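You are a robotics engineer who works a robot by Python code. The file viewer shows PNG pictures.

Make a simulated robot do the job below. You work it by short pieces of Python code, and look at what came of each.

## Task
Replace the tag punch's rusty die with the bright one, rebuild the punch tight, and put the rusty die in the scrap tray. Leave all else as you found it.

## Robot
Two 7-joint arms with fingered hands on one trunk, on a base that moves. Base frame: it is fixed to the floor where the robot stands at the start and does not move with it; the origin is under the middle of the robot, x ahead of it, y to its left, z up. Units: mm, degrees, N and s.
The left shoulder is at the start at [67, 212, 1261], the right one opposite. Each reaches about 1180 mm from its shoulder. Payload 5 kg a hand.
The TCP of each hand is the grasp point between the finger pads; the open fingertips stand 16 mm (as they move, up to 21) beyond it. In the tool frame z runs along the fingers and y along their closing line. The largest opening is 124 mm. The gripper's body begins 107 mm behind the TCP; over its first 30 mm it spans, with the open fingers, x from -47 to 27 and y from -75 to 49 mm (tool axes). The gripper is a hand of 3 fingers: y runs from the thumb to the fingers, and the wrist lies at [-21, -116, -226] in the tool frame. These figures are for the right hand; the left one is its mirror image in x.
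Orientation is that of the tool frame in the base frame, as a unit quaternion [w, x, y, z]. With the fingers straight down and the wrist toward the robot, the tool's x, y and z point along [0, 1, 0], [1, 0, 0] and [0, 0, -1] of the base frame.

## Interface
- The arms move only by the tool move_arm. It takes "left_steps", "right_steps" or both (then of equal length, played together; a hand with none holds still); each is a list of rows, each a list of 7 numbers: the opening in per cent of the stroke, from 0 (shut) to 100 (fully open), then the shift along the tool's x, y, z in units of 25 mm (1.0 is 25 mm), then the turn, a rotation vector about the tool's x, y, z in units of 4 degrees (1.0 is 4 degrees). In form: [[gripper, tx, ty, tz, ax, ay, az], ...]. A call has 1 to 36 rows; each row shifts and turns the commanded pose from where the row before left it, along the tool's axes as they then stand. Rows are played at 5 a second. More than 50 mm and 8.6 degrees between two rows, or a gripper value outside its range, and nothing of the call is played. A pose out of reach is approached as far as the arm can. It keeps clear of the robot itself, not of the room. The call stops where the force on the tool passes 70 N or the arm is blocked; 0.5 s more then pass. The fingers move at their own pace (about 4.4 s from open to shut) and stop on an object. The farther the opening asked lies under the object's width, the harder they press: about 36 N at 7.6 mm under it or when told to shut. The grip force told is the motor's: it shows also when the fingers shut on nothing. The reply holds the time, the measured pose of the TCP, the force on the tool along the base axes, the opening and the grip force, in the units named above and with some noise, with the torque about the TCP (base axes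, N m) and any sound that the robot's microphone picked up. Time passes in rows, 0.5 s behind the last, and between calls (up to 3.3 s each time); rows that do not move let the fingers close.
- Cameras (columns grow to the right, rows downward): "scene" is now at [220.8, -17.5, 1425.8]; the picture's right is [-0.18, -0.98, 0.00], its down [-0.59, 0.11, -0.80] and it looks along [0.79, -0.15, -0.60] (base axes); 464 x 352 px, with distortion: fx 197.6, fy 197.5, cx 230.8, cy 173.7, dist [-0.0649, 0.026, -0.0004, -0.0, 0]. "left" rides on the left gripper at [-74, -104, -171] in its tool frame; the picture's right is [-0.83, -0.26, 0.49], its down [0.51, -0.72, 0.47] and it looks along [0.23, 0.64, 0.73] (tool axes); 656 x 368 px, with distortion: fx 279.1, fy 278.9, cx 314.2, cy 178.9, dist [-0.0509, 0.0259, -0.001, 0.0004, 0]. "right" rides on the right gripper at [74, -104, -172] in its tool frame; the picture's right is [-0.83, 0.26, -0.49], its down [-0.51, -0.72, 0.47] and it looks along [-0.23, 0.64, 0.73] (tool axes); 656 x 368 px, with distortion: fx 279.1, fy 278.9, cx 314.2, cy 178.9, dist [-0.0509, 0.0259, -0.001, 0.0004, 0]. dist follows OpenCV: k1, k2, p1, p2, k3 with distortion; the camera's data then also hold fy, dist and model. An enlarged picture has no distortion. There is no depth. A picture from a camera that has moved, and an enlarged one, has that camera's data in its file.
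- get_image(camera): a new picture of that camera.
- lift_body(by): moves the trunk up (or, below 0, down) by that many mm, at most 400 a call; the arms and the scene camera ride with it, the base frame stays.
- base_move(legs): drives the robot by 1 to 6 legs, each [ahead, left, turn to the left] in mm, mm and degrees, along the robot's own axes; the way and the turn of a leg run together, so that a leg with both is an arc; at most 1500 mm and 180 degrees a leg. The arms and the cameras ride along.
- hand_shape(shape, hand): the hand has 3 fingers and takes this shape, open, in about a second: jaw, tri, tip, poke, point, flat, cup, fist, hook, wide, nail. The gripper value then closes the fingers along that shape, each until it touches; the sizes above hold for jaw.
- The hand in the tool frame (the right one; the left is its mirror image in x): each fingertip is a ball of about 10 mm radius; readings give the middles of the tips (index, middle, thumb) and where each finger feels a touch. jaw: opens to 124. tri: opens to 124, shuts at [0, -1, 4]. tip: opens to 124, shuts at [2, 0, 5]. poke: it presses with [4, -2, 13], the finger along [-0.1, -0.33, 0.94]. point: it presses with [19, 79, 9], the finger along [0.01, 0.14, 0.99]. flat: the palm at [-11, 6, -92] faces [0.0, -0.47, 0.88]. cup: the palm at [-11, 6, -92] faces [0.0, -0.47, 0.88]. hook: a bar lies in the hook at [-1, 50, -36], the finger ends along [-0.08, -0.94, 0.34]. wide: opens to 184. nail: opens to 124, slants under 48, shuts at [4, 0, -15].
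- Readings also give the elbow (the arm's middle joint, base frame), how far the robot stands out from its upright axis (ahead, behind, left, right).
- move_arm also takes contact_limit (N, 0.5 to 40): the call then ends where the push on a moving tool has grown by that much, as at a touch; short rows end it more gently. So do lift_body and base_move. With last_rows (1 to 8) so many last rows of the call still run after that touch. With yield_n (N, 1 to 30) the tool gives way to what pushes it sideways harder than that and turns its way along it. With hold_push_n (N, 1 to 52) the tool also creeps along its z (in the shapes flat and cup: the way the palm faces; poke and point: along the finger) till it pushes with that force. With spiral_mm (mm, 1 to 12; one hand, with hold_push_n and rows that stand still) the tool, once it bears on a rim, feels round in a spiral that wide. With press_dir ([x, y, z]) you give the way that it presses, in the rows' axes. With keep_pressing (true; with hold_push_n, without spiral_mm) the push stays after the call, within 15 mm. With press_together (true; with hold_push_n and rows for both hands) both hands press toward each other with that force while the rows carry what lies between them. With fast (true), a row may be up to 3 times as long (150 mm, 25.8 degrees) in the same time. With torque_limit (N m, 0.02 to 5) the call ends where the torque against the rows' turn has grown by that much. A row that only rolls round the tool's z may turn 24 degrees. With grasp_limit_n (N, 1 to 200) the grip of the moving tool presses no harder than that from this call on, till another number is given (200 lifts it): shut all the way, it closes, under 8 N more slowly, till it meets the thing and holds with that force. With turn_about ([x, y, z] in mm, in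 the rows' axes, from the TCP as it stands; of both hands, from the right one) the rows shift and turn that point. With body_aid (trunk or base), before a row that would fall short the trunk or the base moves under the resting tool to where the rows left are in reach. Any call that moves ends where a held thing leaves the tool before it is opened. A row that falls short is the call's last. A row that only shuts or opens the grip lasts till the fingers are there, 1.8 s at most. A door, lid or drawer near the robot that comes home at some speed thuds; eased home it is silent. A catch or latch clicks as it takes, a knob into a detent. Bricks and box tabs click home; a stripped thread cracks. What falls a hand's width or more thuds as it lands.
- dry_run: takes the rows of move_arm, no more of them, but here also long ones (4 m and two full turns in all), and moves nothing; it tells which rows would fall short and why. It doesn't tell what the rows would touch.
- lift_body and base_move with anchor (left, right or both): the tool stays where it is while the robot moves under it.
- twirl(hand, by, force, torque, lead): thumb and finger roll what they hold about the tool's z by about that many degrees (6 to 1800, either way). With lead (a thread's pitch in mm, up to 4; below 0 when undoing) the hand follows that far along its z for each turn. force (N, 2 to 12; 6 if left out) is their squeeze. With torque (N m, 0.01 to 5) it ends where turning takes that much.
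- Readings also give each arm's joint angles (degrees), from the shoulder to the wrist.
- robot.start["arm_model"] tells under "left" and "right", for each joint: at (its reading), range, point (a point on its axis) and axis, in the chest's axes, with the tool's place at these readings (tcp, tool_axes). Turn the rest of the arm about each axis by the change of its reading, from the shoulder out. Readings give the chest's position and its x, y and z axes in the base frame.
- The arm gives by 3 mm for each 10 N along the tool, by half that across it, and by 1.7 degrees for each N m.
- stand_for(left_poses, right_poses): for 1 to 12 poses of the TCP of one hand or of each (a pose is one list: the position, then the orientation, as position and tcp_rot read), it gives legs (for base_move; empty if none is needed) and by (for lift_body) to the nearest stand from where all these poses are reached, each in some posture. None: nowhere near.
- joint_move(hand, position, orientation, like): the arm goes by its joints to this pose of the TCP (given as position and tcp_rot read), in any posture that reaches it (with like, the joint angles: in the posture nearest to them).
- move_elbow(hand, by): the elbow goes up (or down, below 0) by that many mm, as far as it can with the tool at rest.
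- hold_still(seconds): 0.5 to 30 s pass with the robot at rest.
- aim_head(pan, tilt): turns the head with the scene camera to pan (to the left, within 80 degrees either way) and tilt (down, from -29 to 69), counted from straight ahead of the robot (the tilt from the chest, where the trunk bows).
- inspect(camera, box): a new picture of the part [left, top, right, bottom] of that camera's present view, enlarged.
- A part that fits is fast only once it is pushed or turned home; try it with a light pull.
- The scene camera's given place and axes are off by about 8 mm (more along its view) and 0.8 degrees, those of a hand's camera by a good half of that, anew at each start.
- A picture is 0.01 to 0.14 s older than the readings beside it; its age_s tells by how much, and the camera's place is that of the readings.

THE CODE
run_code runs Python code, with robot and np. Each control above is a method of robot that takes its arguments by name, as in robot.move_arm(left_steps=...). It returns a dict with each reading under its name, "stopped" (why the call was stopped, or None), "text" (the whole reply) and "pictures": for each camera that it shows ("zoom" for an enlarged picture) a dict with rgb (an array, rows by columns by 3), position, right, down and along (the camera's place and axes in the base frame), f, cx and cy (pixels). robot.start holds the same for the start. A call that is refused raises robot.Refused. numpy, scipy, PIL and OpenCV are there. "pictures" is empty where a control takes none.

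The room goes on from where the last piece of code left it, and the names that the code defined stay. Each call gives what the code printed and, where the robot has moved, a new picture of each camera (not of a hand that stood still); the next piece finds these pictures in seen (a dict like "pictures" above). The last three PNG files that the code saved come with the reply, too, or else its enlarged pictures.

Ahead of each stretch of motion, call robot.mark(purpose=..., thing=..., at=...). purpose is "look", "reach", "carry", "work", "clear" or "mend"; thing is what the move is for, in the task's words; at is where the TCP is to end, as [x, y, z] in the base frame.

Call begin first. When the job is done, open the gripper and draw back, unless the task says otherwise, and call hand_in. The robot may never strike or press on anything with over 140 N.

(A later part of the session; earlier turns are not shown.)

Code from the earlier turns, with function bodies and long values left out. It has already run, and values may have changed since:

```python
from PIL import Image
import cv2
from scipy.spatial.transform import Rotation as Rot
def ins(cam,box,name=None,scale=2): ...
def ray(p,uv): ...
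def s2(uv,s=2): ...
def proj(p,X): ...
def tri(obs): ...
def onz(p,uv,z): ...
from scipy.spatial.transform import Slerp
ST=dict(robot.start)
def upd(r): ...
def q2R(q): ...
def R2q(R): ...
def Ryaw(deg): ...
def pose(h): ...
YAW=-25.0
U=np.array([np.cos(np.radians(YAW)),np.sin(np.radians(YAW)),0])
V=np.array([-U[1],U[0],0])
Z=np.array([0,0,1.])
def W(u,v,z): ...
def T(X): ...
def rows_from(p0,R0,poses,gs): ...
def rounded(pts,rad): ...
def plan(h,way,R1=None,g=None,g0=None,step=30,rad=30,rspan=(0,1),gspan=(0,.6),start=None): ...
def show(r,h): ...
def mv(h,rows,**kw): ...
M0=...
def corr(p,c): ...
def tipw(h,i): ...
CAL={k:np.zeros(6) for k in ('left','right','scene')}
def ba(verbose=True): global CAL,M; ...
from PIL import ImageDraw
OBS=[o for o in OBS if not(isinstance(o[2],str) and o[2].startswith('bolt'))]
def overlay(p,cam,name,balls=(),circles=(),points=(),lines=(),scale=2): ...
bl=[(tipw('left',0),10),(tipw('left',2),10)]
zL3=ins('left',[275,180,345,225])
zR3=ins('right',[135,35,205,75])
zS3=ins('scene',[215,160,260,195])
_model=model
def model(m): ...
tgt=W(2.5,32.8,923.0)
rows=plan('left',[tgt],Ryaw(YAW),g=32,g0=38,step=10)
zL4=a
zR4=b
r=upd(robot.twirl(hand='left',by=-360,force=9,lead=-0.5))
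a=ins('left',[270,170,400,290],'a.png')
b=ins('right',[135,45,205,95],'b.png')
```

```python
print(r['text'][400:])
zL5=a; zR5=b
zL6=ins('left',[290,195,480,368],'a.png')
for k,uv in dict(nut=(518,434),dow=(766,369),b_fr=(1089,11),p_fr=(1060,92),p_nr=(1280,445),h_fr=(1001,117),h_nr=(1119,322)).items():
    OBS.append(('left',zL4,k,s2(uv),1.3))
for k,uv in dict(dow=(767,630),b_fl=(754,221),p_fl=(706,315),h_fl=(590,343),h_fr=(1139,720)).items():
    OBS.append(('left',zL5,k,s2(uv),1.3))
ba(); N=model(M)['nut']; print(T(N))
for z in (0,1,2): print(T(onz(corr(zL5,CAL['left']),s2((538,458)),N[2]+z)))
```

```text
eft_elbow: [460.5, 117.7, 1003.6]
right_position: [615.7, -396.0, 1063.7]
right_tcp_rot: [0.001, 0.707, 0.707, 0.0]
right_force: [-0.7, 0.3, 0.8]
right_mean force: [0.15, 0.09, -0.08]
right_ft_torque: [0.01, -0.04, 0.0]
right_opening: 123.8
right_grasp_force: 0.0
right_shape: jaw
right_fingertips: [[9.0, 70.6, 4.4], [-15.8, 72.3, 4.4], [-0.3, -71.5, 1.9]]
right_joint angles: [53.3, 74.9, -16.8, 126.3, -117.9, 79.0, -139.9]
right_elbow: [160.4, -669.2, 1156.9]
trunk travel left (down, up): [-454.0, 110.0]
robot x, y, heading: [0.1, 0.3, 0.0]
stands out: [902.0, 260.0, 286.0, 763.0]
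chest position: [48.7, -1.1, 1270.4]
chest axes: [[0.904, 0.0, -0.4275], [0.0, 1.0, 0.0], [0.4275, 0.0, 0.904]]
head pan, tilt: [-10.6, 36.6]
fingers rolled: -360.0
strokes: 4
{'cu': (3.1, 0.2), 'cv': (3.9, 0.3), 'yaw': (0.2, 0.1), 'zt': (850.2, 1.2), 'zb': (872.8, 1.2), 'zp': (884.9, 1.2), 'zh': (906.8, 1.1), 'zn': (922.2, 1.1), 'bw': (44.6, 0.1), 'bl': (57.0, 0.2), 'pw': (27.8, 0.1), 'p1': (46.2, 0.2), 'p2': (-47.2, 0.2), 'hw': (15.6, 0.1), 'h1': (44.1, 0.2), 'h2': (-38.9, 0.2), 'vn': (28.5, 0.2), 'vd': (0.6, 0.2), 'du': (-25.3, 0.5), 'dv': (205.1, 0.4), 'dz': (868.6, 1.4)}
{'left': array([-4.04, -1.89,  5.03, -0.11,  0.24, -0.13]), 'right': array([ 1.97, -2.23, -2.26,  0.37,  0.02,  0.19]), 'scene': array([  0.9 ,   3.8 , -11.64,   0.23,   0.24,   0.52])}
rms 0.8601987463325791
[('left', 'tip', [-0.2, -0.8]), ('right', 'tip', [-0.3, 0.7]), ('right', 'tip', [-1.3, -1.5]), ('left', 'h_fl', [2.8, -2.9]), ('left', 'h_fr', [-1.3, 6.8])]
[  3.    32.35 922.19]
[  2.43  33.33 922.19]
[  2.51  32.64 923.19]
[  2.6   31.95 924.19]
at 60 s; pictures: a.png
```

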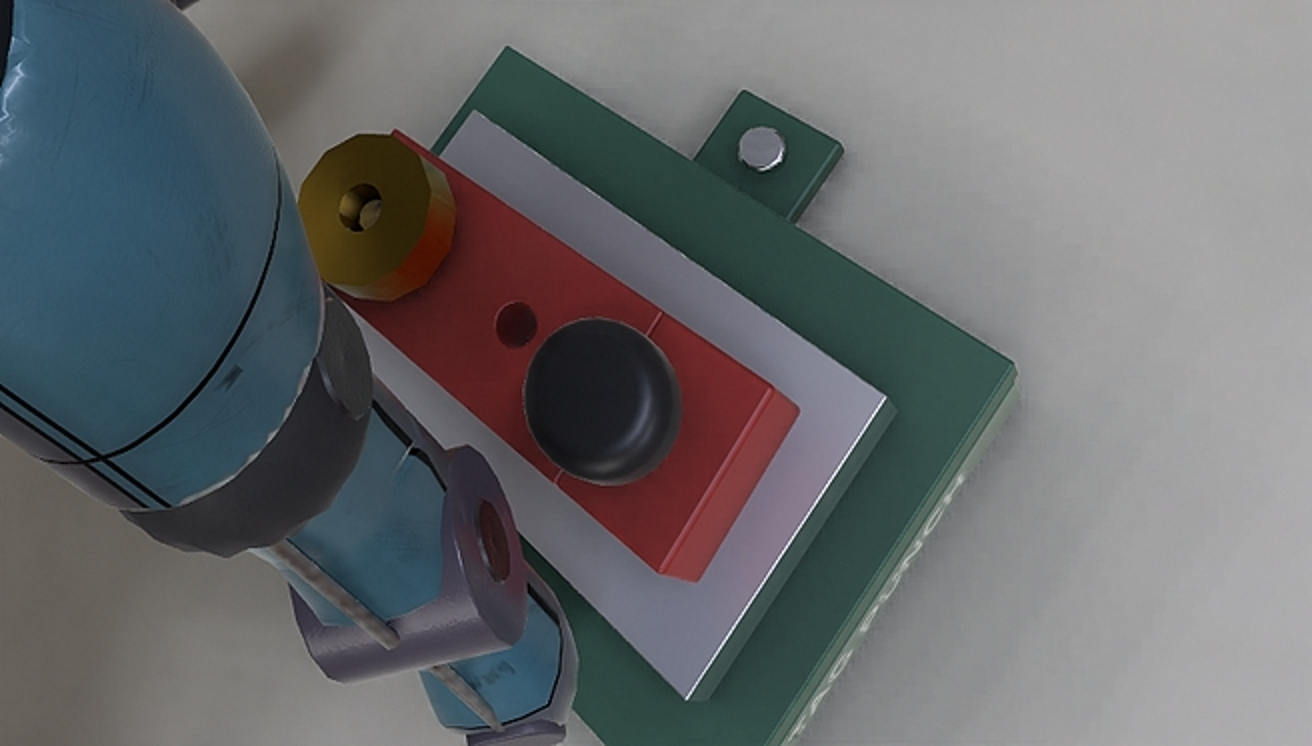

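```python
OBS=[o for o in OBS if not(o[1] is zL5 and o[2] in('dow','h_fl','h_fr'))]
for k,uv in dict(b_fl=(507,46),b_fr=(1015,362),p_fl=(476,110),p_fr=(886,397),p_nr=(687,699)).items():
    OBS.append(('left',zL6,k,s2(uv),1.3))
ba(); N=model(M)['nut']; print(T(N)); AX=N*[1,1,0]; ZN0=N[2]
PIV=np.array([-0.8,0.3,0])
def Rth(th): return Ryaw(YAW-th)
def th_now(h='left'): return np.degrees((Ryaw(YAW).inv()*pose(h)[1]).as_rotvec())[2]
def arc(th1,z1,gs,n,recentre=True,h='left'):
    p0,R0=pose(h); c0=p0+R0.apply(PIV)
    if recentre: c1=AX+z1*Z; R1=Rth(th1)
    else: c1=c0*[1,1,0]+z1*Z; R1=Rot.from_rotvec([0,0,-np.radians(th1-th_now(h))])*R0
    w=np.ones(n); w[0]=w[-1]=.45; w[1]=w[-2]=.85; e=np.cumsum(w)/w.sum(); e[-1]=1
    sl=Slerp([0,1],Rot.concatenate([R0,R1]))
    poses=[(c0+(c1-c0)*x-sl(x).apply(PIV),sl(x)) for x in e]
    return rows_from(p0,R0,poses,gs if hasattr(gs,'__len__') else [gs]*n)
robot.mark(purpose='work',thing='thumb nut of the tag punch',at=list(AX+924.3*Z))
r=mv('left',arc(58,924.3,[90,70]+[31]*15,17)); print(T(r['left_elbow']))
```

```text
{'cu': (2.9, 0.2), 'cv': (3.5, 0.2), 'yaw': (0.1, 0.1), 'zt': (850.5, 1.2), 'zb': (873.1, 1.2), 'zp': (885.2, 1.1), 'zh': (907.1, 1.1), 'zn': (922.4, 1.1), 'bw': (44.7, 0.1), 'bl': (57.1, 0.2), 'pw': (27.8, 0.1), 'p1': (46.3, 0.2), 'p2': (-47.3, 0.2), 'hw': (15.6, 0.1), 'h1': (44.1, 0.2), 'h2': (-39.0, 0.2), 'vn': (28.5, 0.2), 'vd': (0.7, 0.3), 'du': (-25.3, 0.5), 'dv': (204.8, 0.4), 'dz': (869.1, 1.4)}
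{'left': array([-3.5 , -2.02,  4.38, -0.09,  0.17, -0.11]), 'right': array([ 2.13, -1.92, -3.18,  0.32,  0.03,  0.27]), 'scene': array([  0.09,   3.93, -12.73,   0.25,   0.32,   0.59])}
rms 0.4536867227573838
[('left', 'tip', [-0.4, -0.7]), ('right', 'tip', [-0.4, 0.6]), ('right', 'tip', [-1.3, -1.5])]
[  2.89  32.03 922.39]
stopped: None | t 64.1
 pos [ 830.3 -155.6  924.8] uvz [  3.25  33.96 924.8 ] rot [-0.09  0.37 57.89] F(uvz) [-0.44  0.24  1.1 ] M [0.02, 0.0, 0.01] open 38.5 grip 0.0
 tips [[-0.8, 29.7, 5.4], [13.0, -3.6, -57.3], [-0.4, -30.4, 3.9]] joints [88.6, 7.1, -54.0, 64.5, 74.1, -74.7, -39.5]
   left joints allow a turn about the tool's z of : [50.0, -190.0]
[-460.8   255.61 1066.3 ]
at 64 s; pictures: scene, left
```

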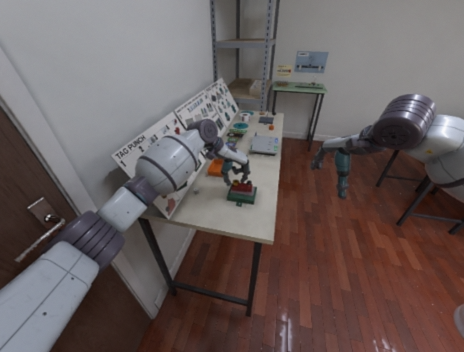

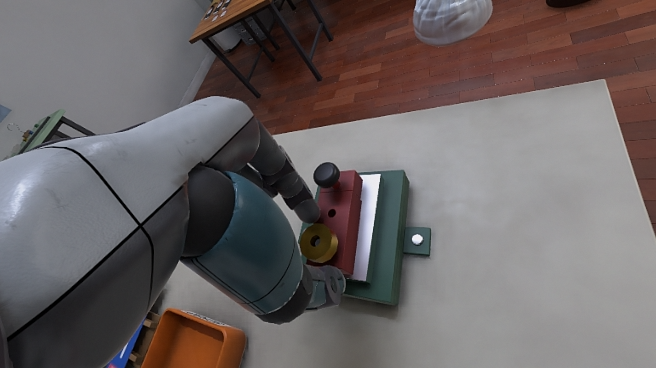

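```python
zL7=ins('left',[290,160,440,315],'a.png')
def hold(g,n): return [[g,0,0,0,0,0,0]]*n
r=mv('left',hold(0,1)+arc(-60,pose('left')[0][2]+0.9,0,15)+hold(0,2),grasp_limit_n=10)
b=ins('right',[135,45,205,95],'b.png'); c=ins('left',[280,210,360,275],'c.png')
```

```text
stopped: None | t 68.7
 pos [ 828.5 -157.4  925.1] uvz [  2.38  31.56 925.1 ] rot [  0.1    0.06 -59.97] F(uvz) [-0.33 -0.71  0.  ] M [-0.03, 0.01, -0.03] open 23.8 grip 10.0
 tips [[-2.8, 22.4, 4.7], [13.3, -3.2, -71.1], [-1.8, -20.7, 4.3]] joints [86.0, -2.9, -59.7, 72.5, 12.1, -107.2, 84.3]
   left_mean force : [-0.13, 0.18, -0.59]
   left_touch : [[-2.3, 14.8, 5.1], None, [0.9, -11.8, 4.2]]
   right_mean force : [0.26, 0.01, -0.41]
   left joints allow a turn about the tool's z of : [170.0, -20.0]
at 69 s; pictures: scene, left, a.png, b.png, c.png
```

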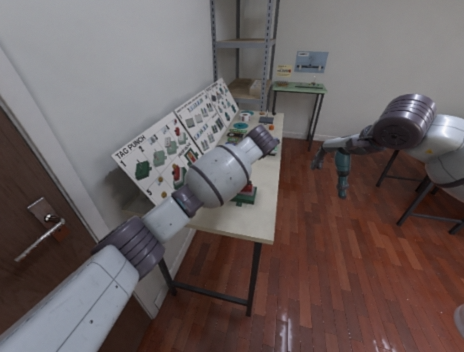

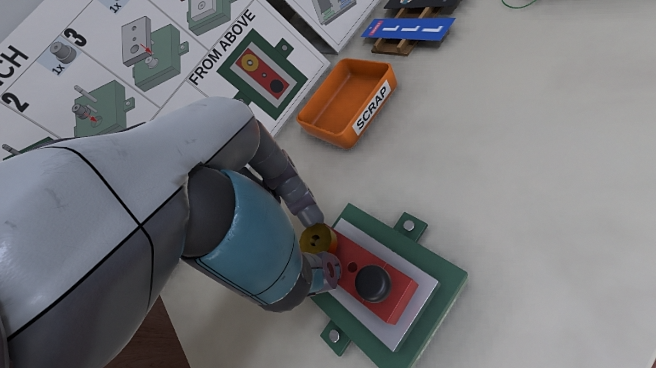

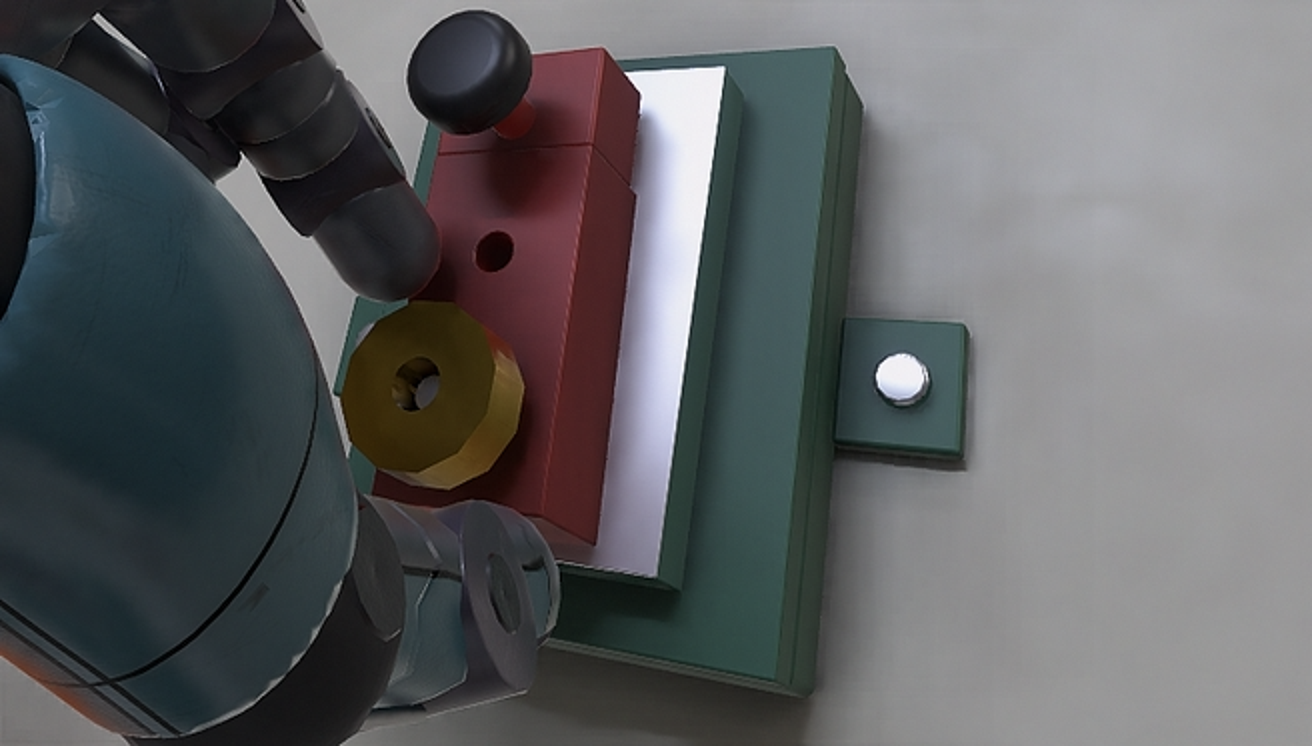

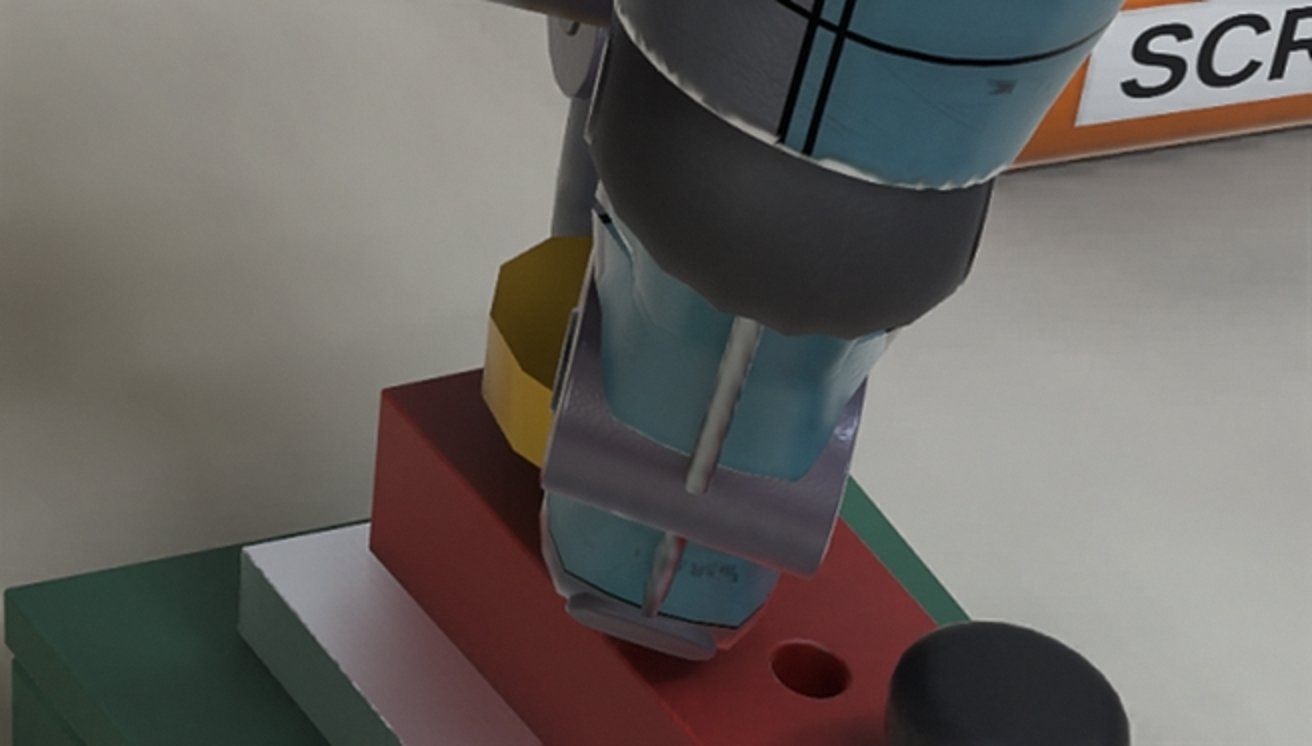

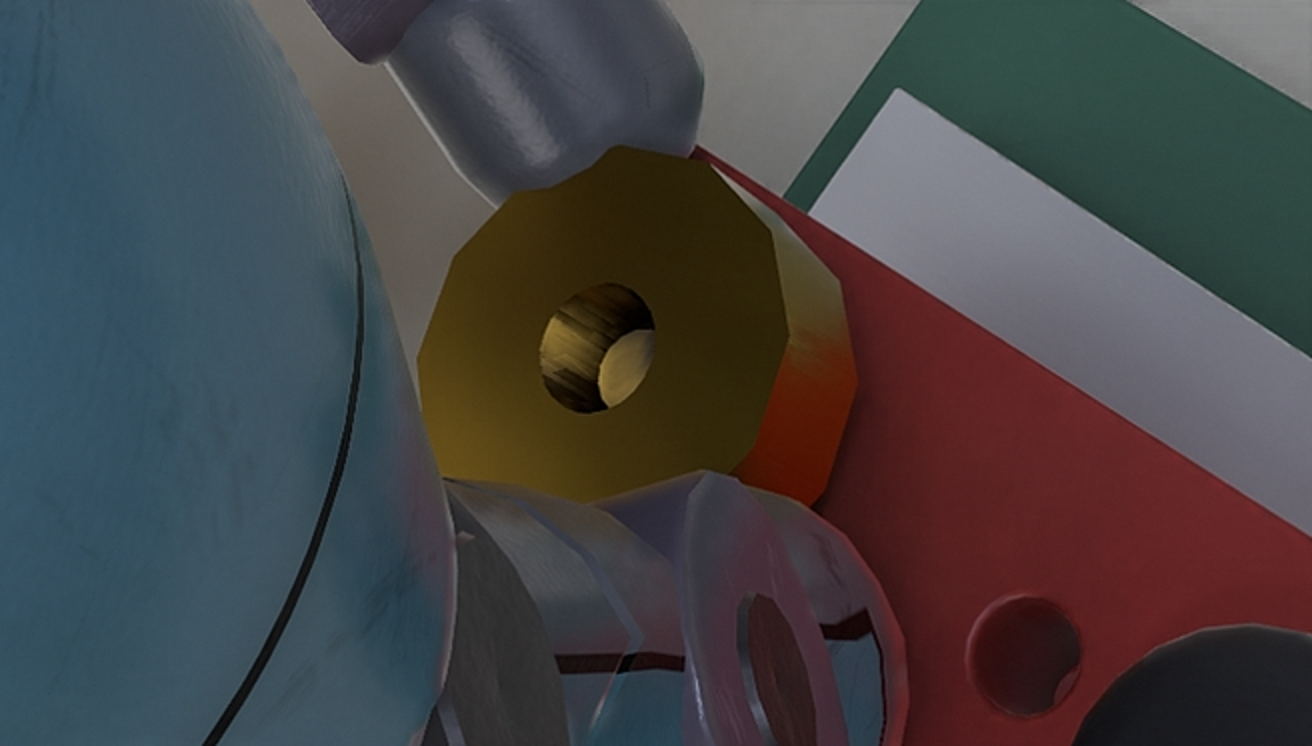

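```python
for k,uv in dict(b_nr=(835,47),b_nl=(777,683),p_nr=(724,67),p_nl=(657,577)).items():
    OBS.append(('left',zL7,k,s2(uv),1.3))
ba(False); N=model(M)['nut']; print(T(N),CAL['left']); AX=N*[1,1,0]; ZN0=N[2]
turned=478
def undo_stroke():
    global turned
    z=ZN0+turned/360*1.25+0.3
    r=upd(robot.move_arm(left_steps=hold(31,1)+arc(60,z,31,11)))
    if r['stopped']: show(r,'left'); return None
    z0=pose('left')[0][2]
    rows=arc(-60,z0+0.4,0,14)
    for i in (-3,-2,-1): rows[i][3]-=0.8/25
    r=upd(robot.move_arm(left_steps=hold(0,1)+rows+hold(0,2)))
    turned+=120
    print(turned,'z0',z0,'end',T(pose('left')[0]),'F',r.get('left_mean force'),'open',r['left_opening'],r['left_fingertips'][0],r['left_fingertips'][2],r['stopped'],[ (k,r[k]) for k in r if 'sound' in k])
    return r
for i in range(2):
    r=undo_stroke()
    if r is None or r['stopped'] or r['left_mean force'][2]>-1.5: break
b=ins('right',[135,45,205,95],'b.png'); c=ins('left',[280,210,360,275],'c.png')
```

```text
[  3.23  32.69 921.64] [-3.26 -2.06  5.04 -0.12  0.07 -0.08]
598 z0 924.2 end [ -0.27  32.53 924.3 ] F [-2.75, 0.27, -2.83] open 27.0 [-1.4, 24.1, 3.9] [0.7, -17.3, 2.6] None []
718 z0 925.8 end [  3.51  33.64 927.2 ] F [1.58, 2.71, -2.39] open 20.3 [-1.7, 19.7, 5.0] [-0.6, -22.1, 4.6] None []
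at 89 s; pictures: scene, left, b.png, c.png
```

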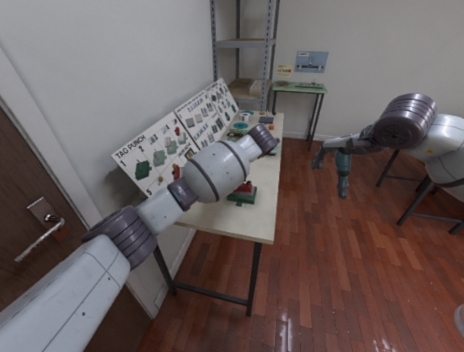

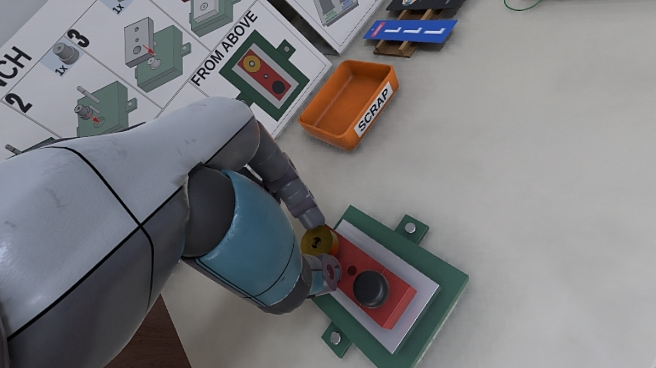

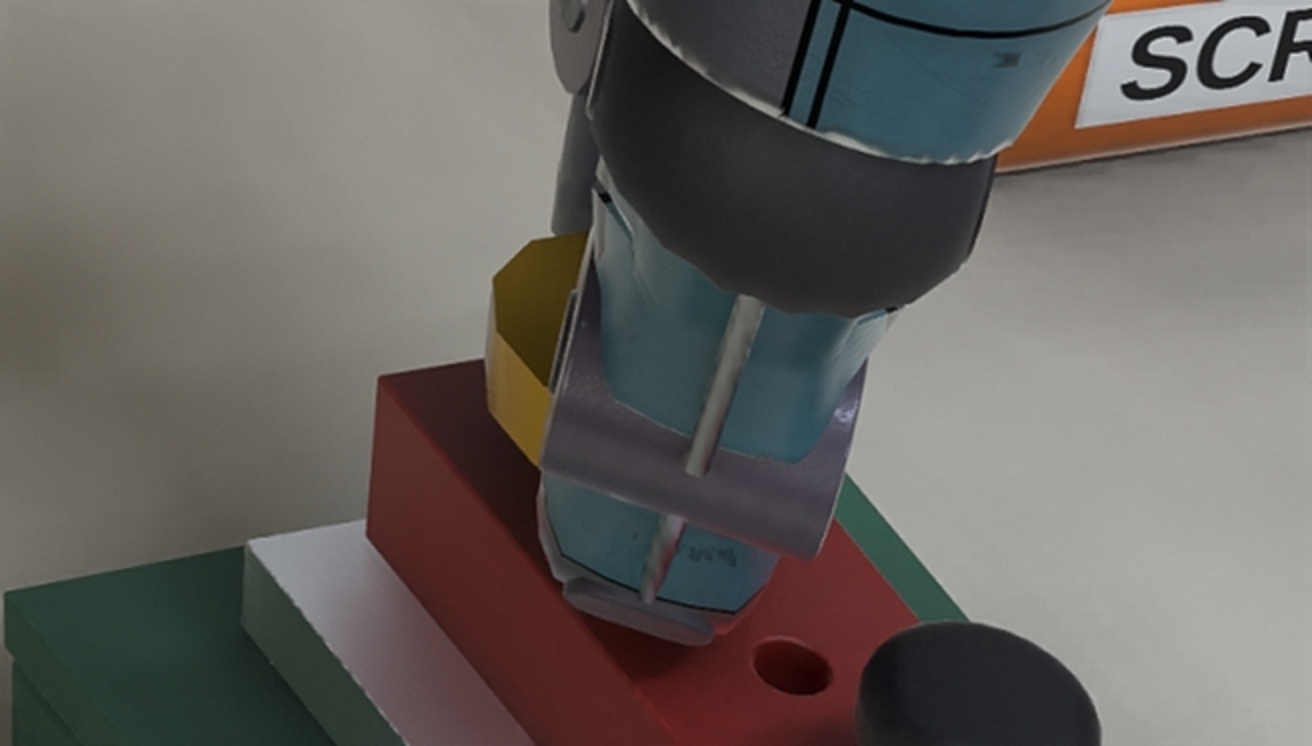

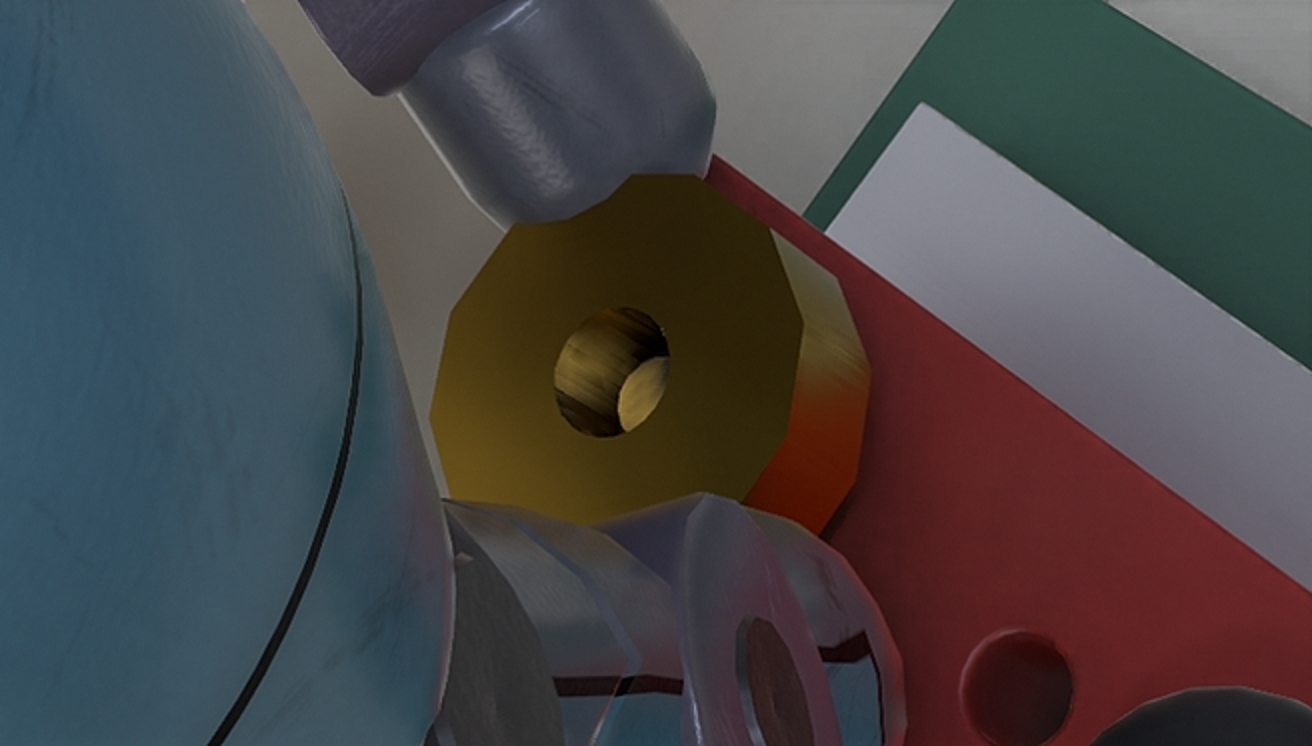

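```python
CMD={h:pose(h) for h in('left','right')}
F=np.array(ST['left_mean force']); CMD['left']=(CMD['left'][0]-F*[.15,.15,.3],CMD['left'][1])
def adv(h,rows):
    p,R=CMD[h]
    for w in rows:
        p=p+R.apply(np.array(w[1:4])*25); R=R*Rot.from_rotvec(np.radians(np.array(w[4:7])*4))
    CMD[h]=(p,R)
def play(h,rows,**kw):
    r=upd(robot.move_arm(**{h+'_steps':rows},**kw)); adv(h,rows)
    if r['stopped'] or 'hold_push_n' in kw or 'yield_n' in kw: CMD[h]=pose(h)
    return r
def dev(h): d=pose(h)[0]-CMD[h][0]; return np.array([d@U,d@V,d[2]])
def arc(th1,z1,gs,n,h='left'):
    p0,R0=CMD[h]; c0=p0+R0.apply(PIV); c1=AX+z1*Z; R1=Rth(th1)
    w=np.ones(n); w[0]=w[-1]=.4; w[1]=w[-2]=.8; e=np.cumsum(w)/w.sum(); e[-1]=1
    sl=Slerp([0,1],Rot.concatenate([R0,R1]))
    poses=[(c0+(c1-c0)*x-sl(x).apply(PIV),sl(x)) for x in e]
    return rows_from(p0,R0,poses,gs if hasattr(gs,'__len__') else [gs]*n)
def undo_stroke():
    global turned
    z=ZN0+turned/360*1.25+0.8
    r=play('left',hold(31,1)+arc(55,z,31,12))
    print('  back dev',dev('left'),r['left_force'],r.get('left_touch'))
    if r['stopped']: show(r,'left'); return None
    rows=arc(-58,z+0.4,0,14)
    for i in (-3,-2,-1): rows[i][3]-=0.8/25
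    r=play('left',hold(0,1)+rows+hold(0,2))
    turned+=113
    print(turned,'dev',dev('left'),'end',T(pose('left')[0]),'F',r.get('left_mean force'),'open',r['left_opening'],r['left_fingertips'][0],r['left_fingertips'][2],r['stopped'],[ (k,r[k]) for k in r if 'sound' in k])
    return r
for i in range(4):
    r=undo_stroke()
    if r is None or r['stopped'] or r['left_mean force'][2]>-1.5: break
b=ins('right',[135,45,205,95],'b.png'); c=ins('left',[280,210,360,275],'c.png')
```

```text
back dev [ 0.11 -1.6   0.66] [-0.5, -0.8, -1.3] None
831 dev [ 1.    1.27 -0.74] end [  3.39  34.13 927.  ] F [4.09, 0.14, -1.54] open 20.0 [-3.3, 18.8, 6.2] [-2.1, -22.0, 3.3] None []
  back dev [-1.19 -1.66  2.07] [0.7, 0.7, 0.4] None
944 dev [ 0.85  0.43 -0.43] end [  3.24  33.29 927.7 ] F [3.59, 1.16, -3.4] open 20.8 [-2.0, 20.8, 5.6] [-1.1, -21.0, 3.9] None []
  back dev [ 1.99 -1.61  0.98] [0.3, 0.7, 0.1] None
1057 dev [ 1.07  0.42 -0.92] end [  3.46  33.28 927.6 ] F [2.7, 3.08, -1.62] open 18.6 [-1.5, 18.4, 6.3] [0.3, -22.8, 2.7] None []
  back dev [ 1.98 -3.71  0.48] [0.1, 1.0, 0.1] None
1170 dev [ 2.59  0.47 -0.52] end [  4.98  33.33 928.4 ] F [4.15, 4.21, -2.08] open 20.6 [-3.4, 18.9, 5.9] [-0.3, -21.6, 3.0] None []
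at 125 s; pictures: scene, b.png, c.png
```

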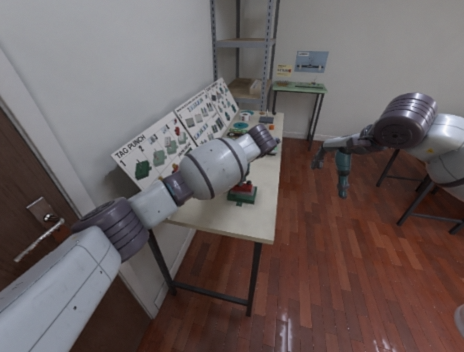

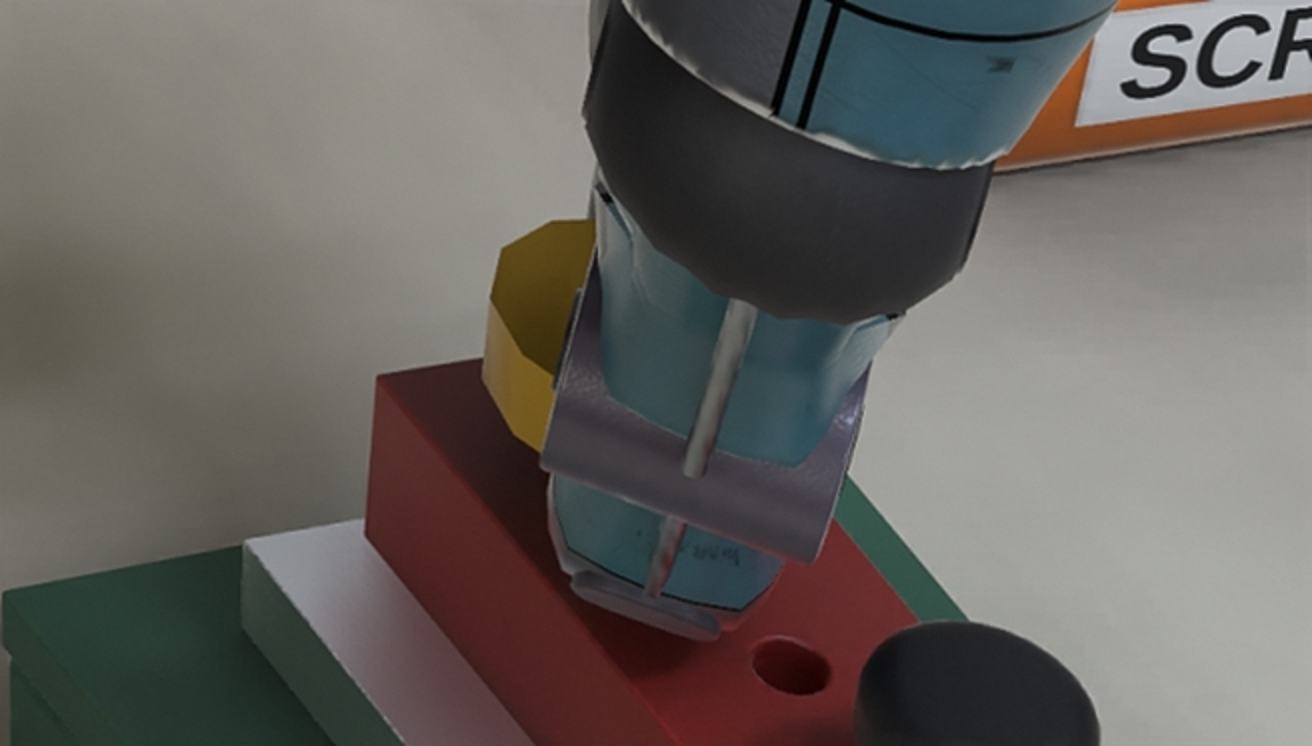

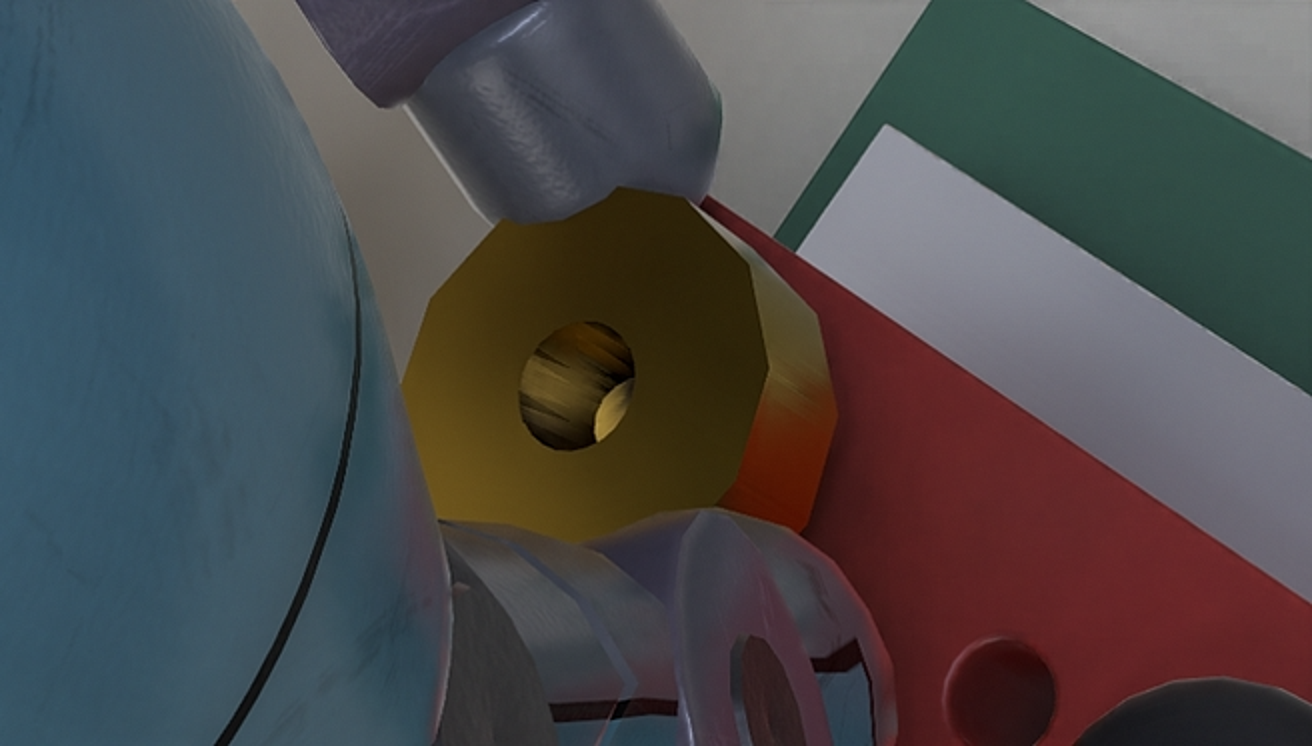

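```python
def nut_top(p=None):
    p=p or ins('right',[135,45,205,95])
    hsv=cv2.cvtColor(p['rgb'],cv2.COLOR_RGB2HSV).astype(int)
    m=((hsv[...,0]>=17)&(hsv[...,0]<=32)&(hsv[...,1]>150)&(hsv[...,2]>25)).astype(np.uint8)
    n,lab,st,_=cv2.connectedComponentsWithStats(cv2.morphologyEx(m,cv2.MORPH_OPEN,np.ones((3,3))))
    k=1+np.argmax(st[1:,4]); top=st[k,1]
    q=corr(p,CAL['right']); t=np.linspace(0,2*np.pi,73)[:,None]
    zs=np.arange(915,945,.1); tops=[proj(q,AX+z*Z+13.7*(np.cos(t)*U+np.sin(t)*V))[:,1].min() for z in zs]
    return float(zs[np.argmin(np.abs(np.array(tops)-(top-.5)))])
NT0=nut_top(zR4); print(NT0,nut_top(zR5),nut_top(b))
CMD['left']=(CMD['left'][0]+0.7*U-1.5*V+0.5*Z,CMD['left'][1])
for i in range(4):
    r=undo_stroke(); h=nut_top()-NT0; print('   rise',h,'expected',turned/360*1.25)
    if r is None or r['stopped'] or r['left_mean force'][2]>-1.0 or h>turned/360*1.25+0.9: break
b=ins('right',[135,45,205,95],'b.png'); c=ins('left',[280,210,360,275],'c.png')
```

```text
921.5000000000015 921.2000000000014 925.3000000000023
  back dev [ 0.44 -2.77  0.89] [-0.3, 0.4, -0.2] None
1283 dev [ 0.91 -0.43 -2.41] end [  3.3   32.43 926.9 ] F [5.17, 2.69, -2.3] open 21.6 [-3.8, 19.9, 6.8] [-0.6, -22.2, 3.2] None []
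   rise 4.4000000000010004 expected 4.454861111111112
  back dev [ 0.39 -2.91 -1.1 ] [0.2, 0.1, 0.8] None
1396 dev [ 2.08 -0.1  -1.9 ] end [  4.47  32.76 927.8 ] F [3.37, 3.31, -3.71] open 20.0 [-1.8, 19.7, 5.1] [-0.4, -21.9, 3.2] None []
   rise 4.300000000000978 expected 4.847222222222222
  back dev [ 1.1  -3.24 -1.39] [0.7, 0.1, 0.4] None
1509 dev [ 3.73 -0.55 -2.39] end [  6.12  32.31 927.7 ] F [4.92, 3.23, -0.79] open 22.9 [-2.6, 18.7, 5.0] [0.4, -23.1, 2.6] None []
   rise 6.3000000000014325 expected 5.239583333333333
at 152 s; pictures: scene, b.png, c.png
```

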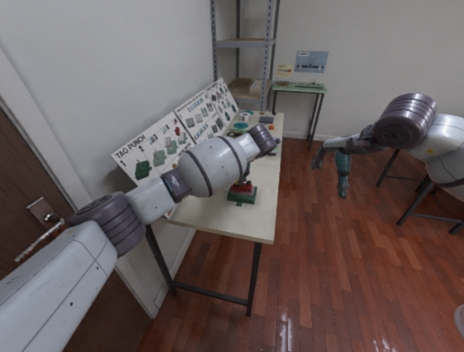

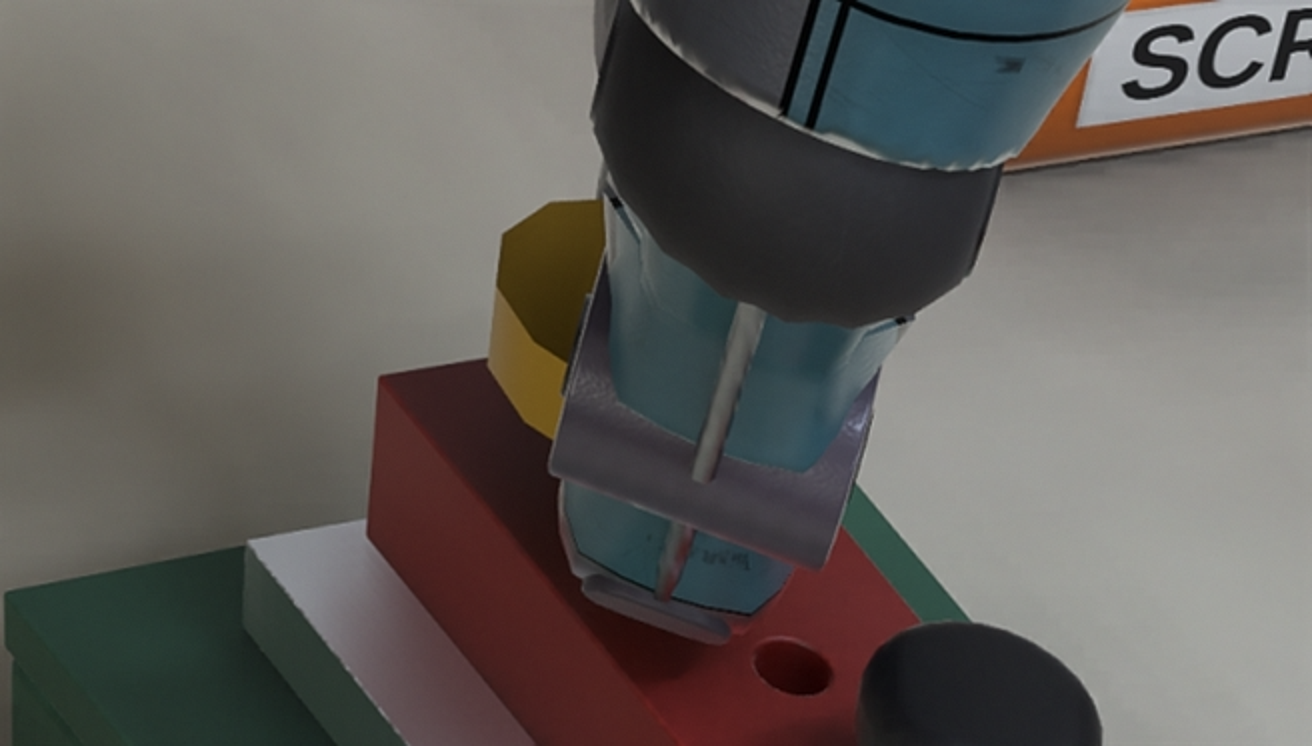

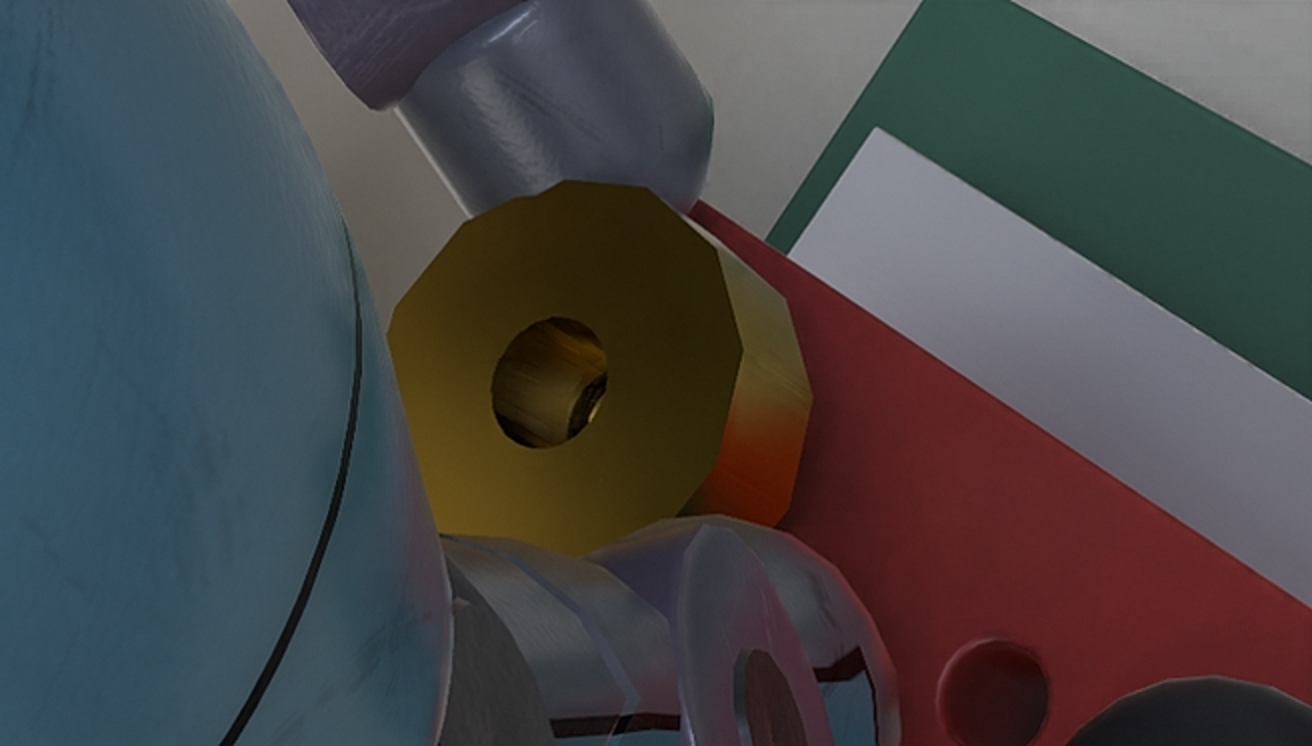

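```python
def rel(h,ds,g):
    R=pose(h)[1]; return [[g,*map(float,R.inv().apply(d)/25),0,0,0] for d in ds]
f=np.array([4.92,3.23,0]); f/=np.linalg.norm(f)
robot.mark(purpose='carry',thing='thumb nut of the tag punch',at=list(pose('left')[0]+[1,1,14]))
r=play('left',rel('left',[f*1.0+Z*.5,f*.8+Z*1,Z*1.5,Z*2,Z*3,Z*3,Z*3],0)+hold(0,2),contact_limit=7); show(r,'left')
b=ins('right',[135,45,205,95],'b.png'); c=ins('left',[280,210,360,275],'c.png')
```

```text
stopped: stopped in row 9 (left hand): the held thing left the tool; the commanded pose is now the measured one | t 153.6
 pos [ 831.6 -159.   942.6] uvz [  5.87  31.42 942.6 ] rot [  0.1    0.06 -57.36] F(uvz) [-0.18 -0.08  0.1 ] M [-0.04, 0.03, 0.0] open 19.5 grip 0.0
 tips [[-3.3, 13.8, 4.8], [11.9, -4.6, -61.6], [-0.2, -20.6, 2.9]] joints [96.0, 1.3, -72.8, 73.5, 28.7, -103.4, 91.8]
   left_mean force : [0.46, -0.02, -0.01]
   right_mean force : [0.27, 0.22, 0.12]
   left joints allow a turn about the tool's z of : [170.0, -70.0]
   stopped in row 9 (left hand) : the held thing left the tool; the commanded pose is now the measured one
at 154 s; pictures: scene, left, b.png, c.png
```

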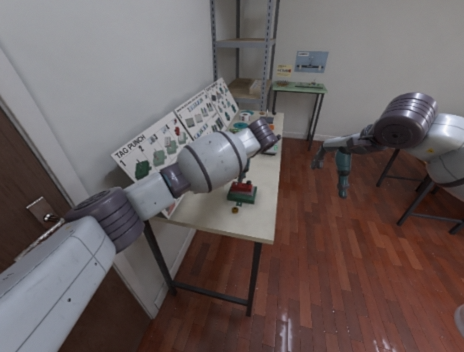

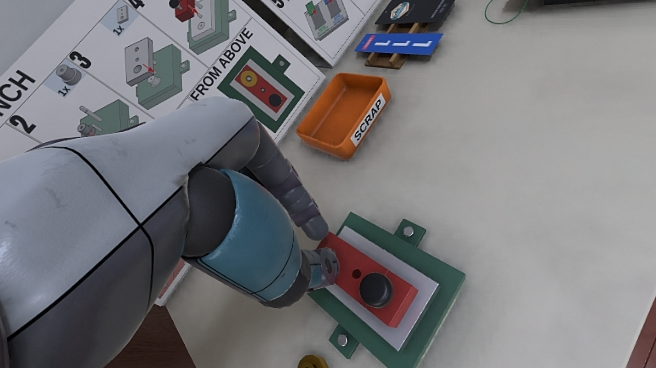

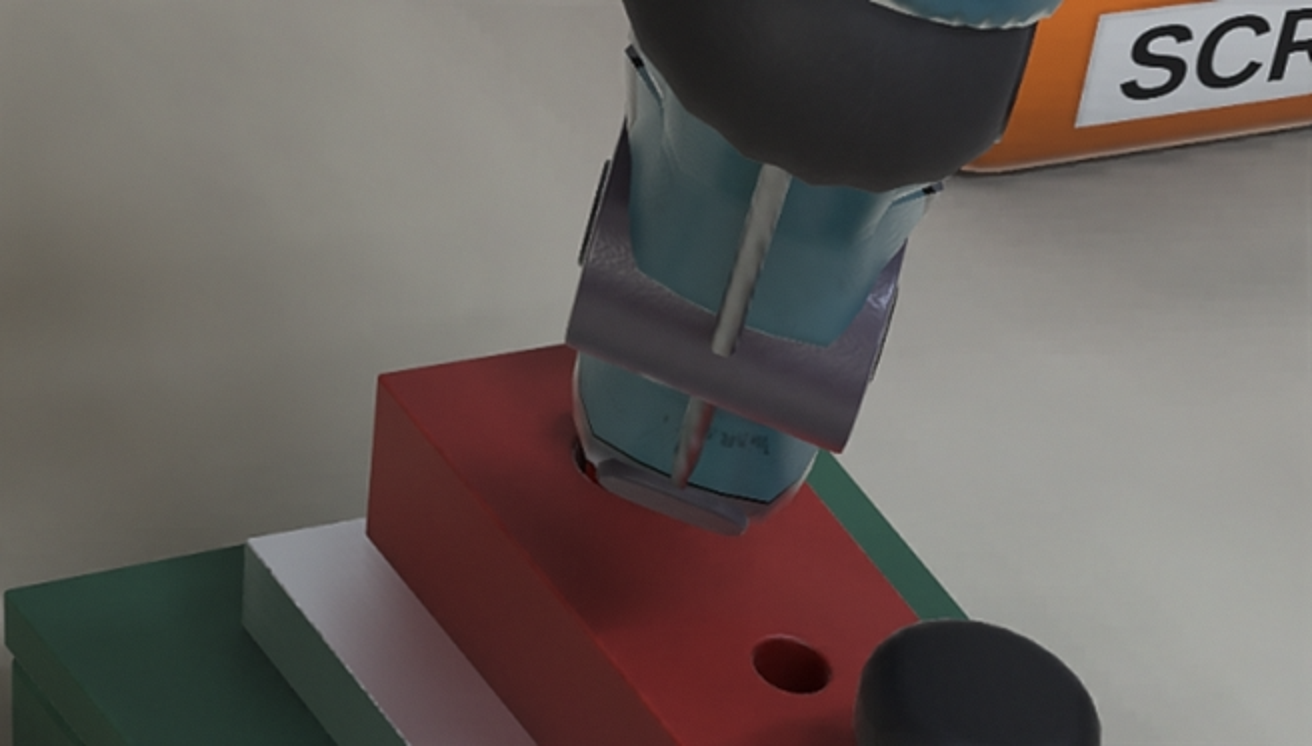

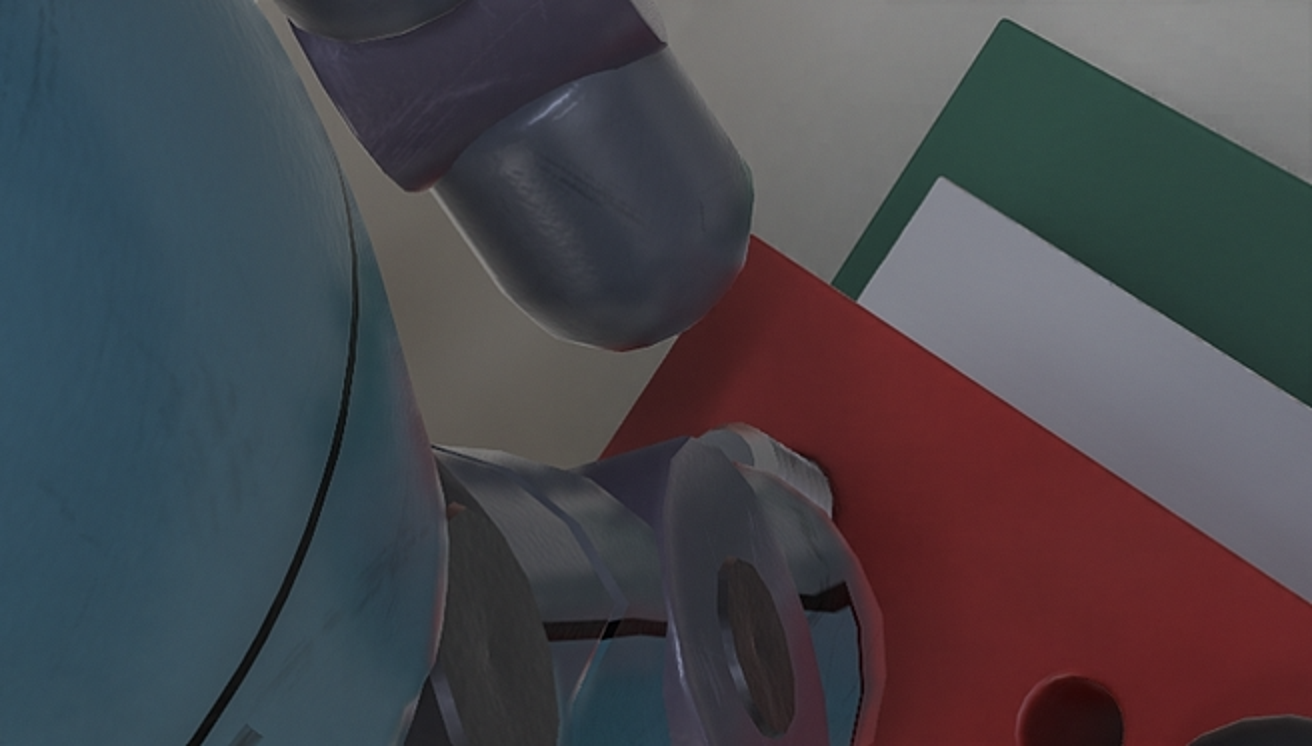

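```python
print(r['text'][-500:])
g=robot.get_image(camera='right')['pictures']['right']; Image.fromarray(g['rgb']).resize((1312,736),Image.BICUBIC).save('a.png')
zS8=ins('scene',[210,175,270,222],'b.png'); zL8=ins('left',[280,330,350,368],'c.png')
```

```text
126.4, -117.8, 79.2, -139.9]
right_elbow: [161.0, -671.5, 1155.8]
left joints allow a turn about the tool's z of: [170.0, -70.0]
trunk travel left (down, up): [-452.0, 112.0]
robot x, y, heading: [0.1, 0.3, 0.0]
stands out: [887.0, 260.0, 286.0, 763.0]
chest position: [50.0, -1.0, 1267.8]
chest axes: [[0.9026, 0.0, -0.4304], [0.0, 1.0, 0.0], [0.4304, 0.0, 0.9026]]
head pan, tilt: [-10.6, 36.6]
stopped in row 9 (left hand): the held thing left the tool; the commanded pose is now the measured one
at 154 s; pictures: a.png, b.png, c.png
```

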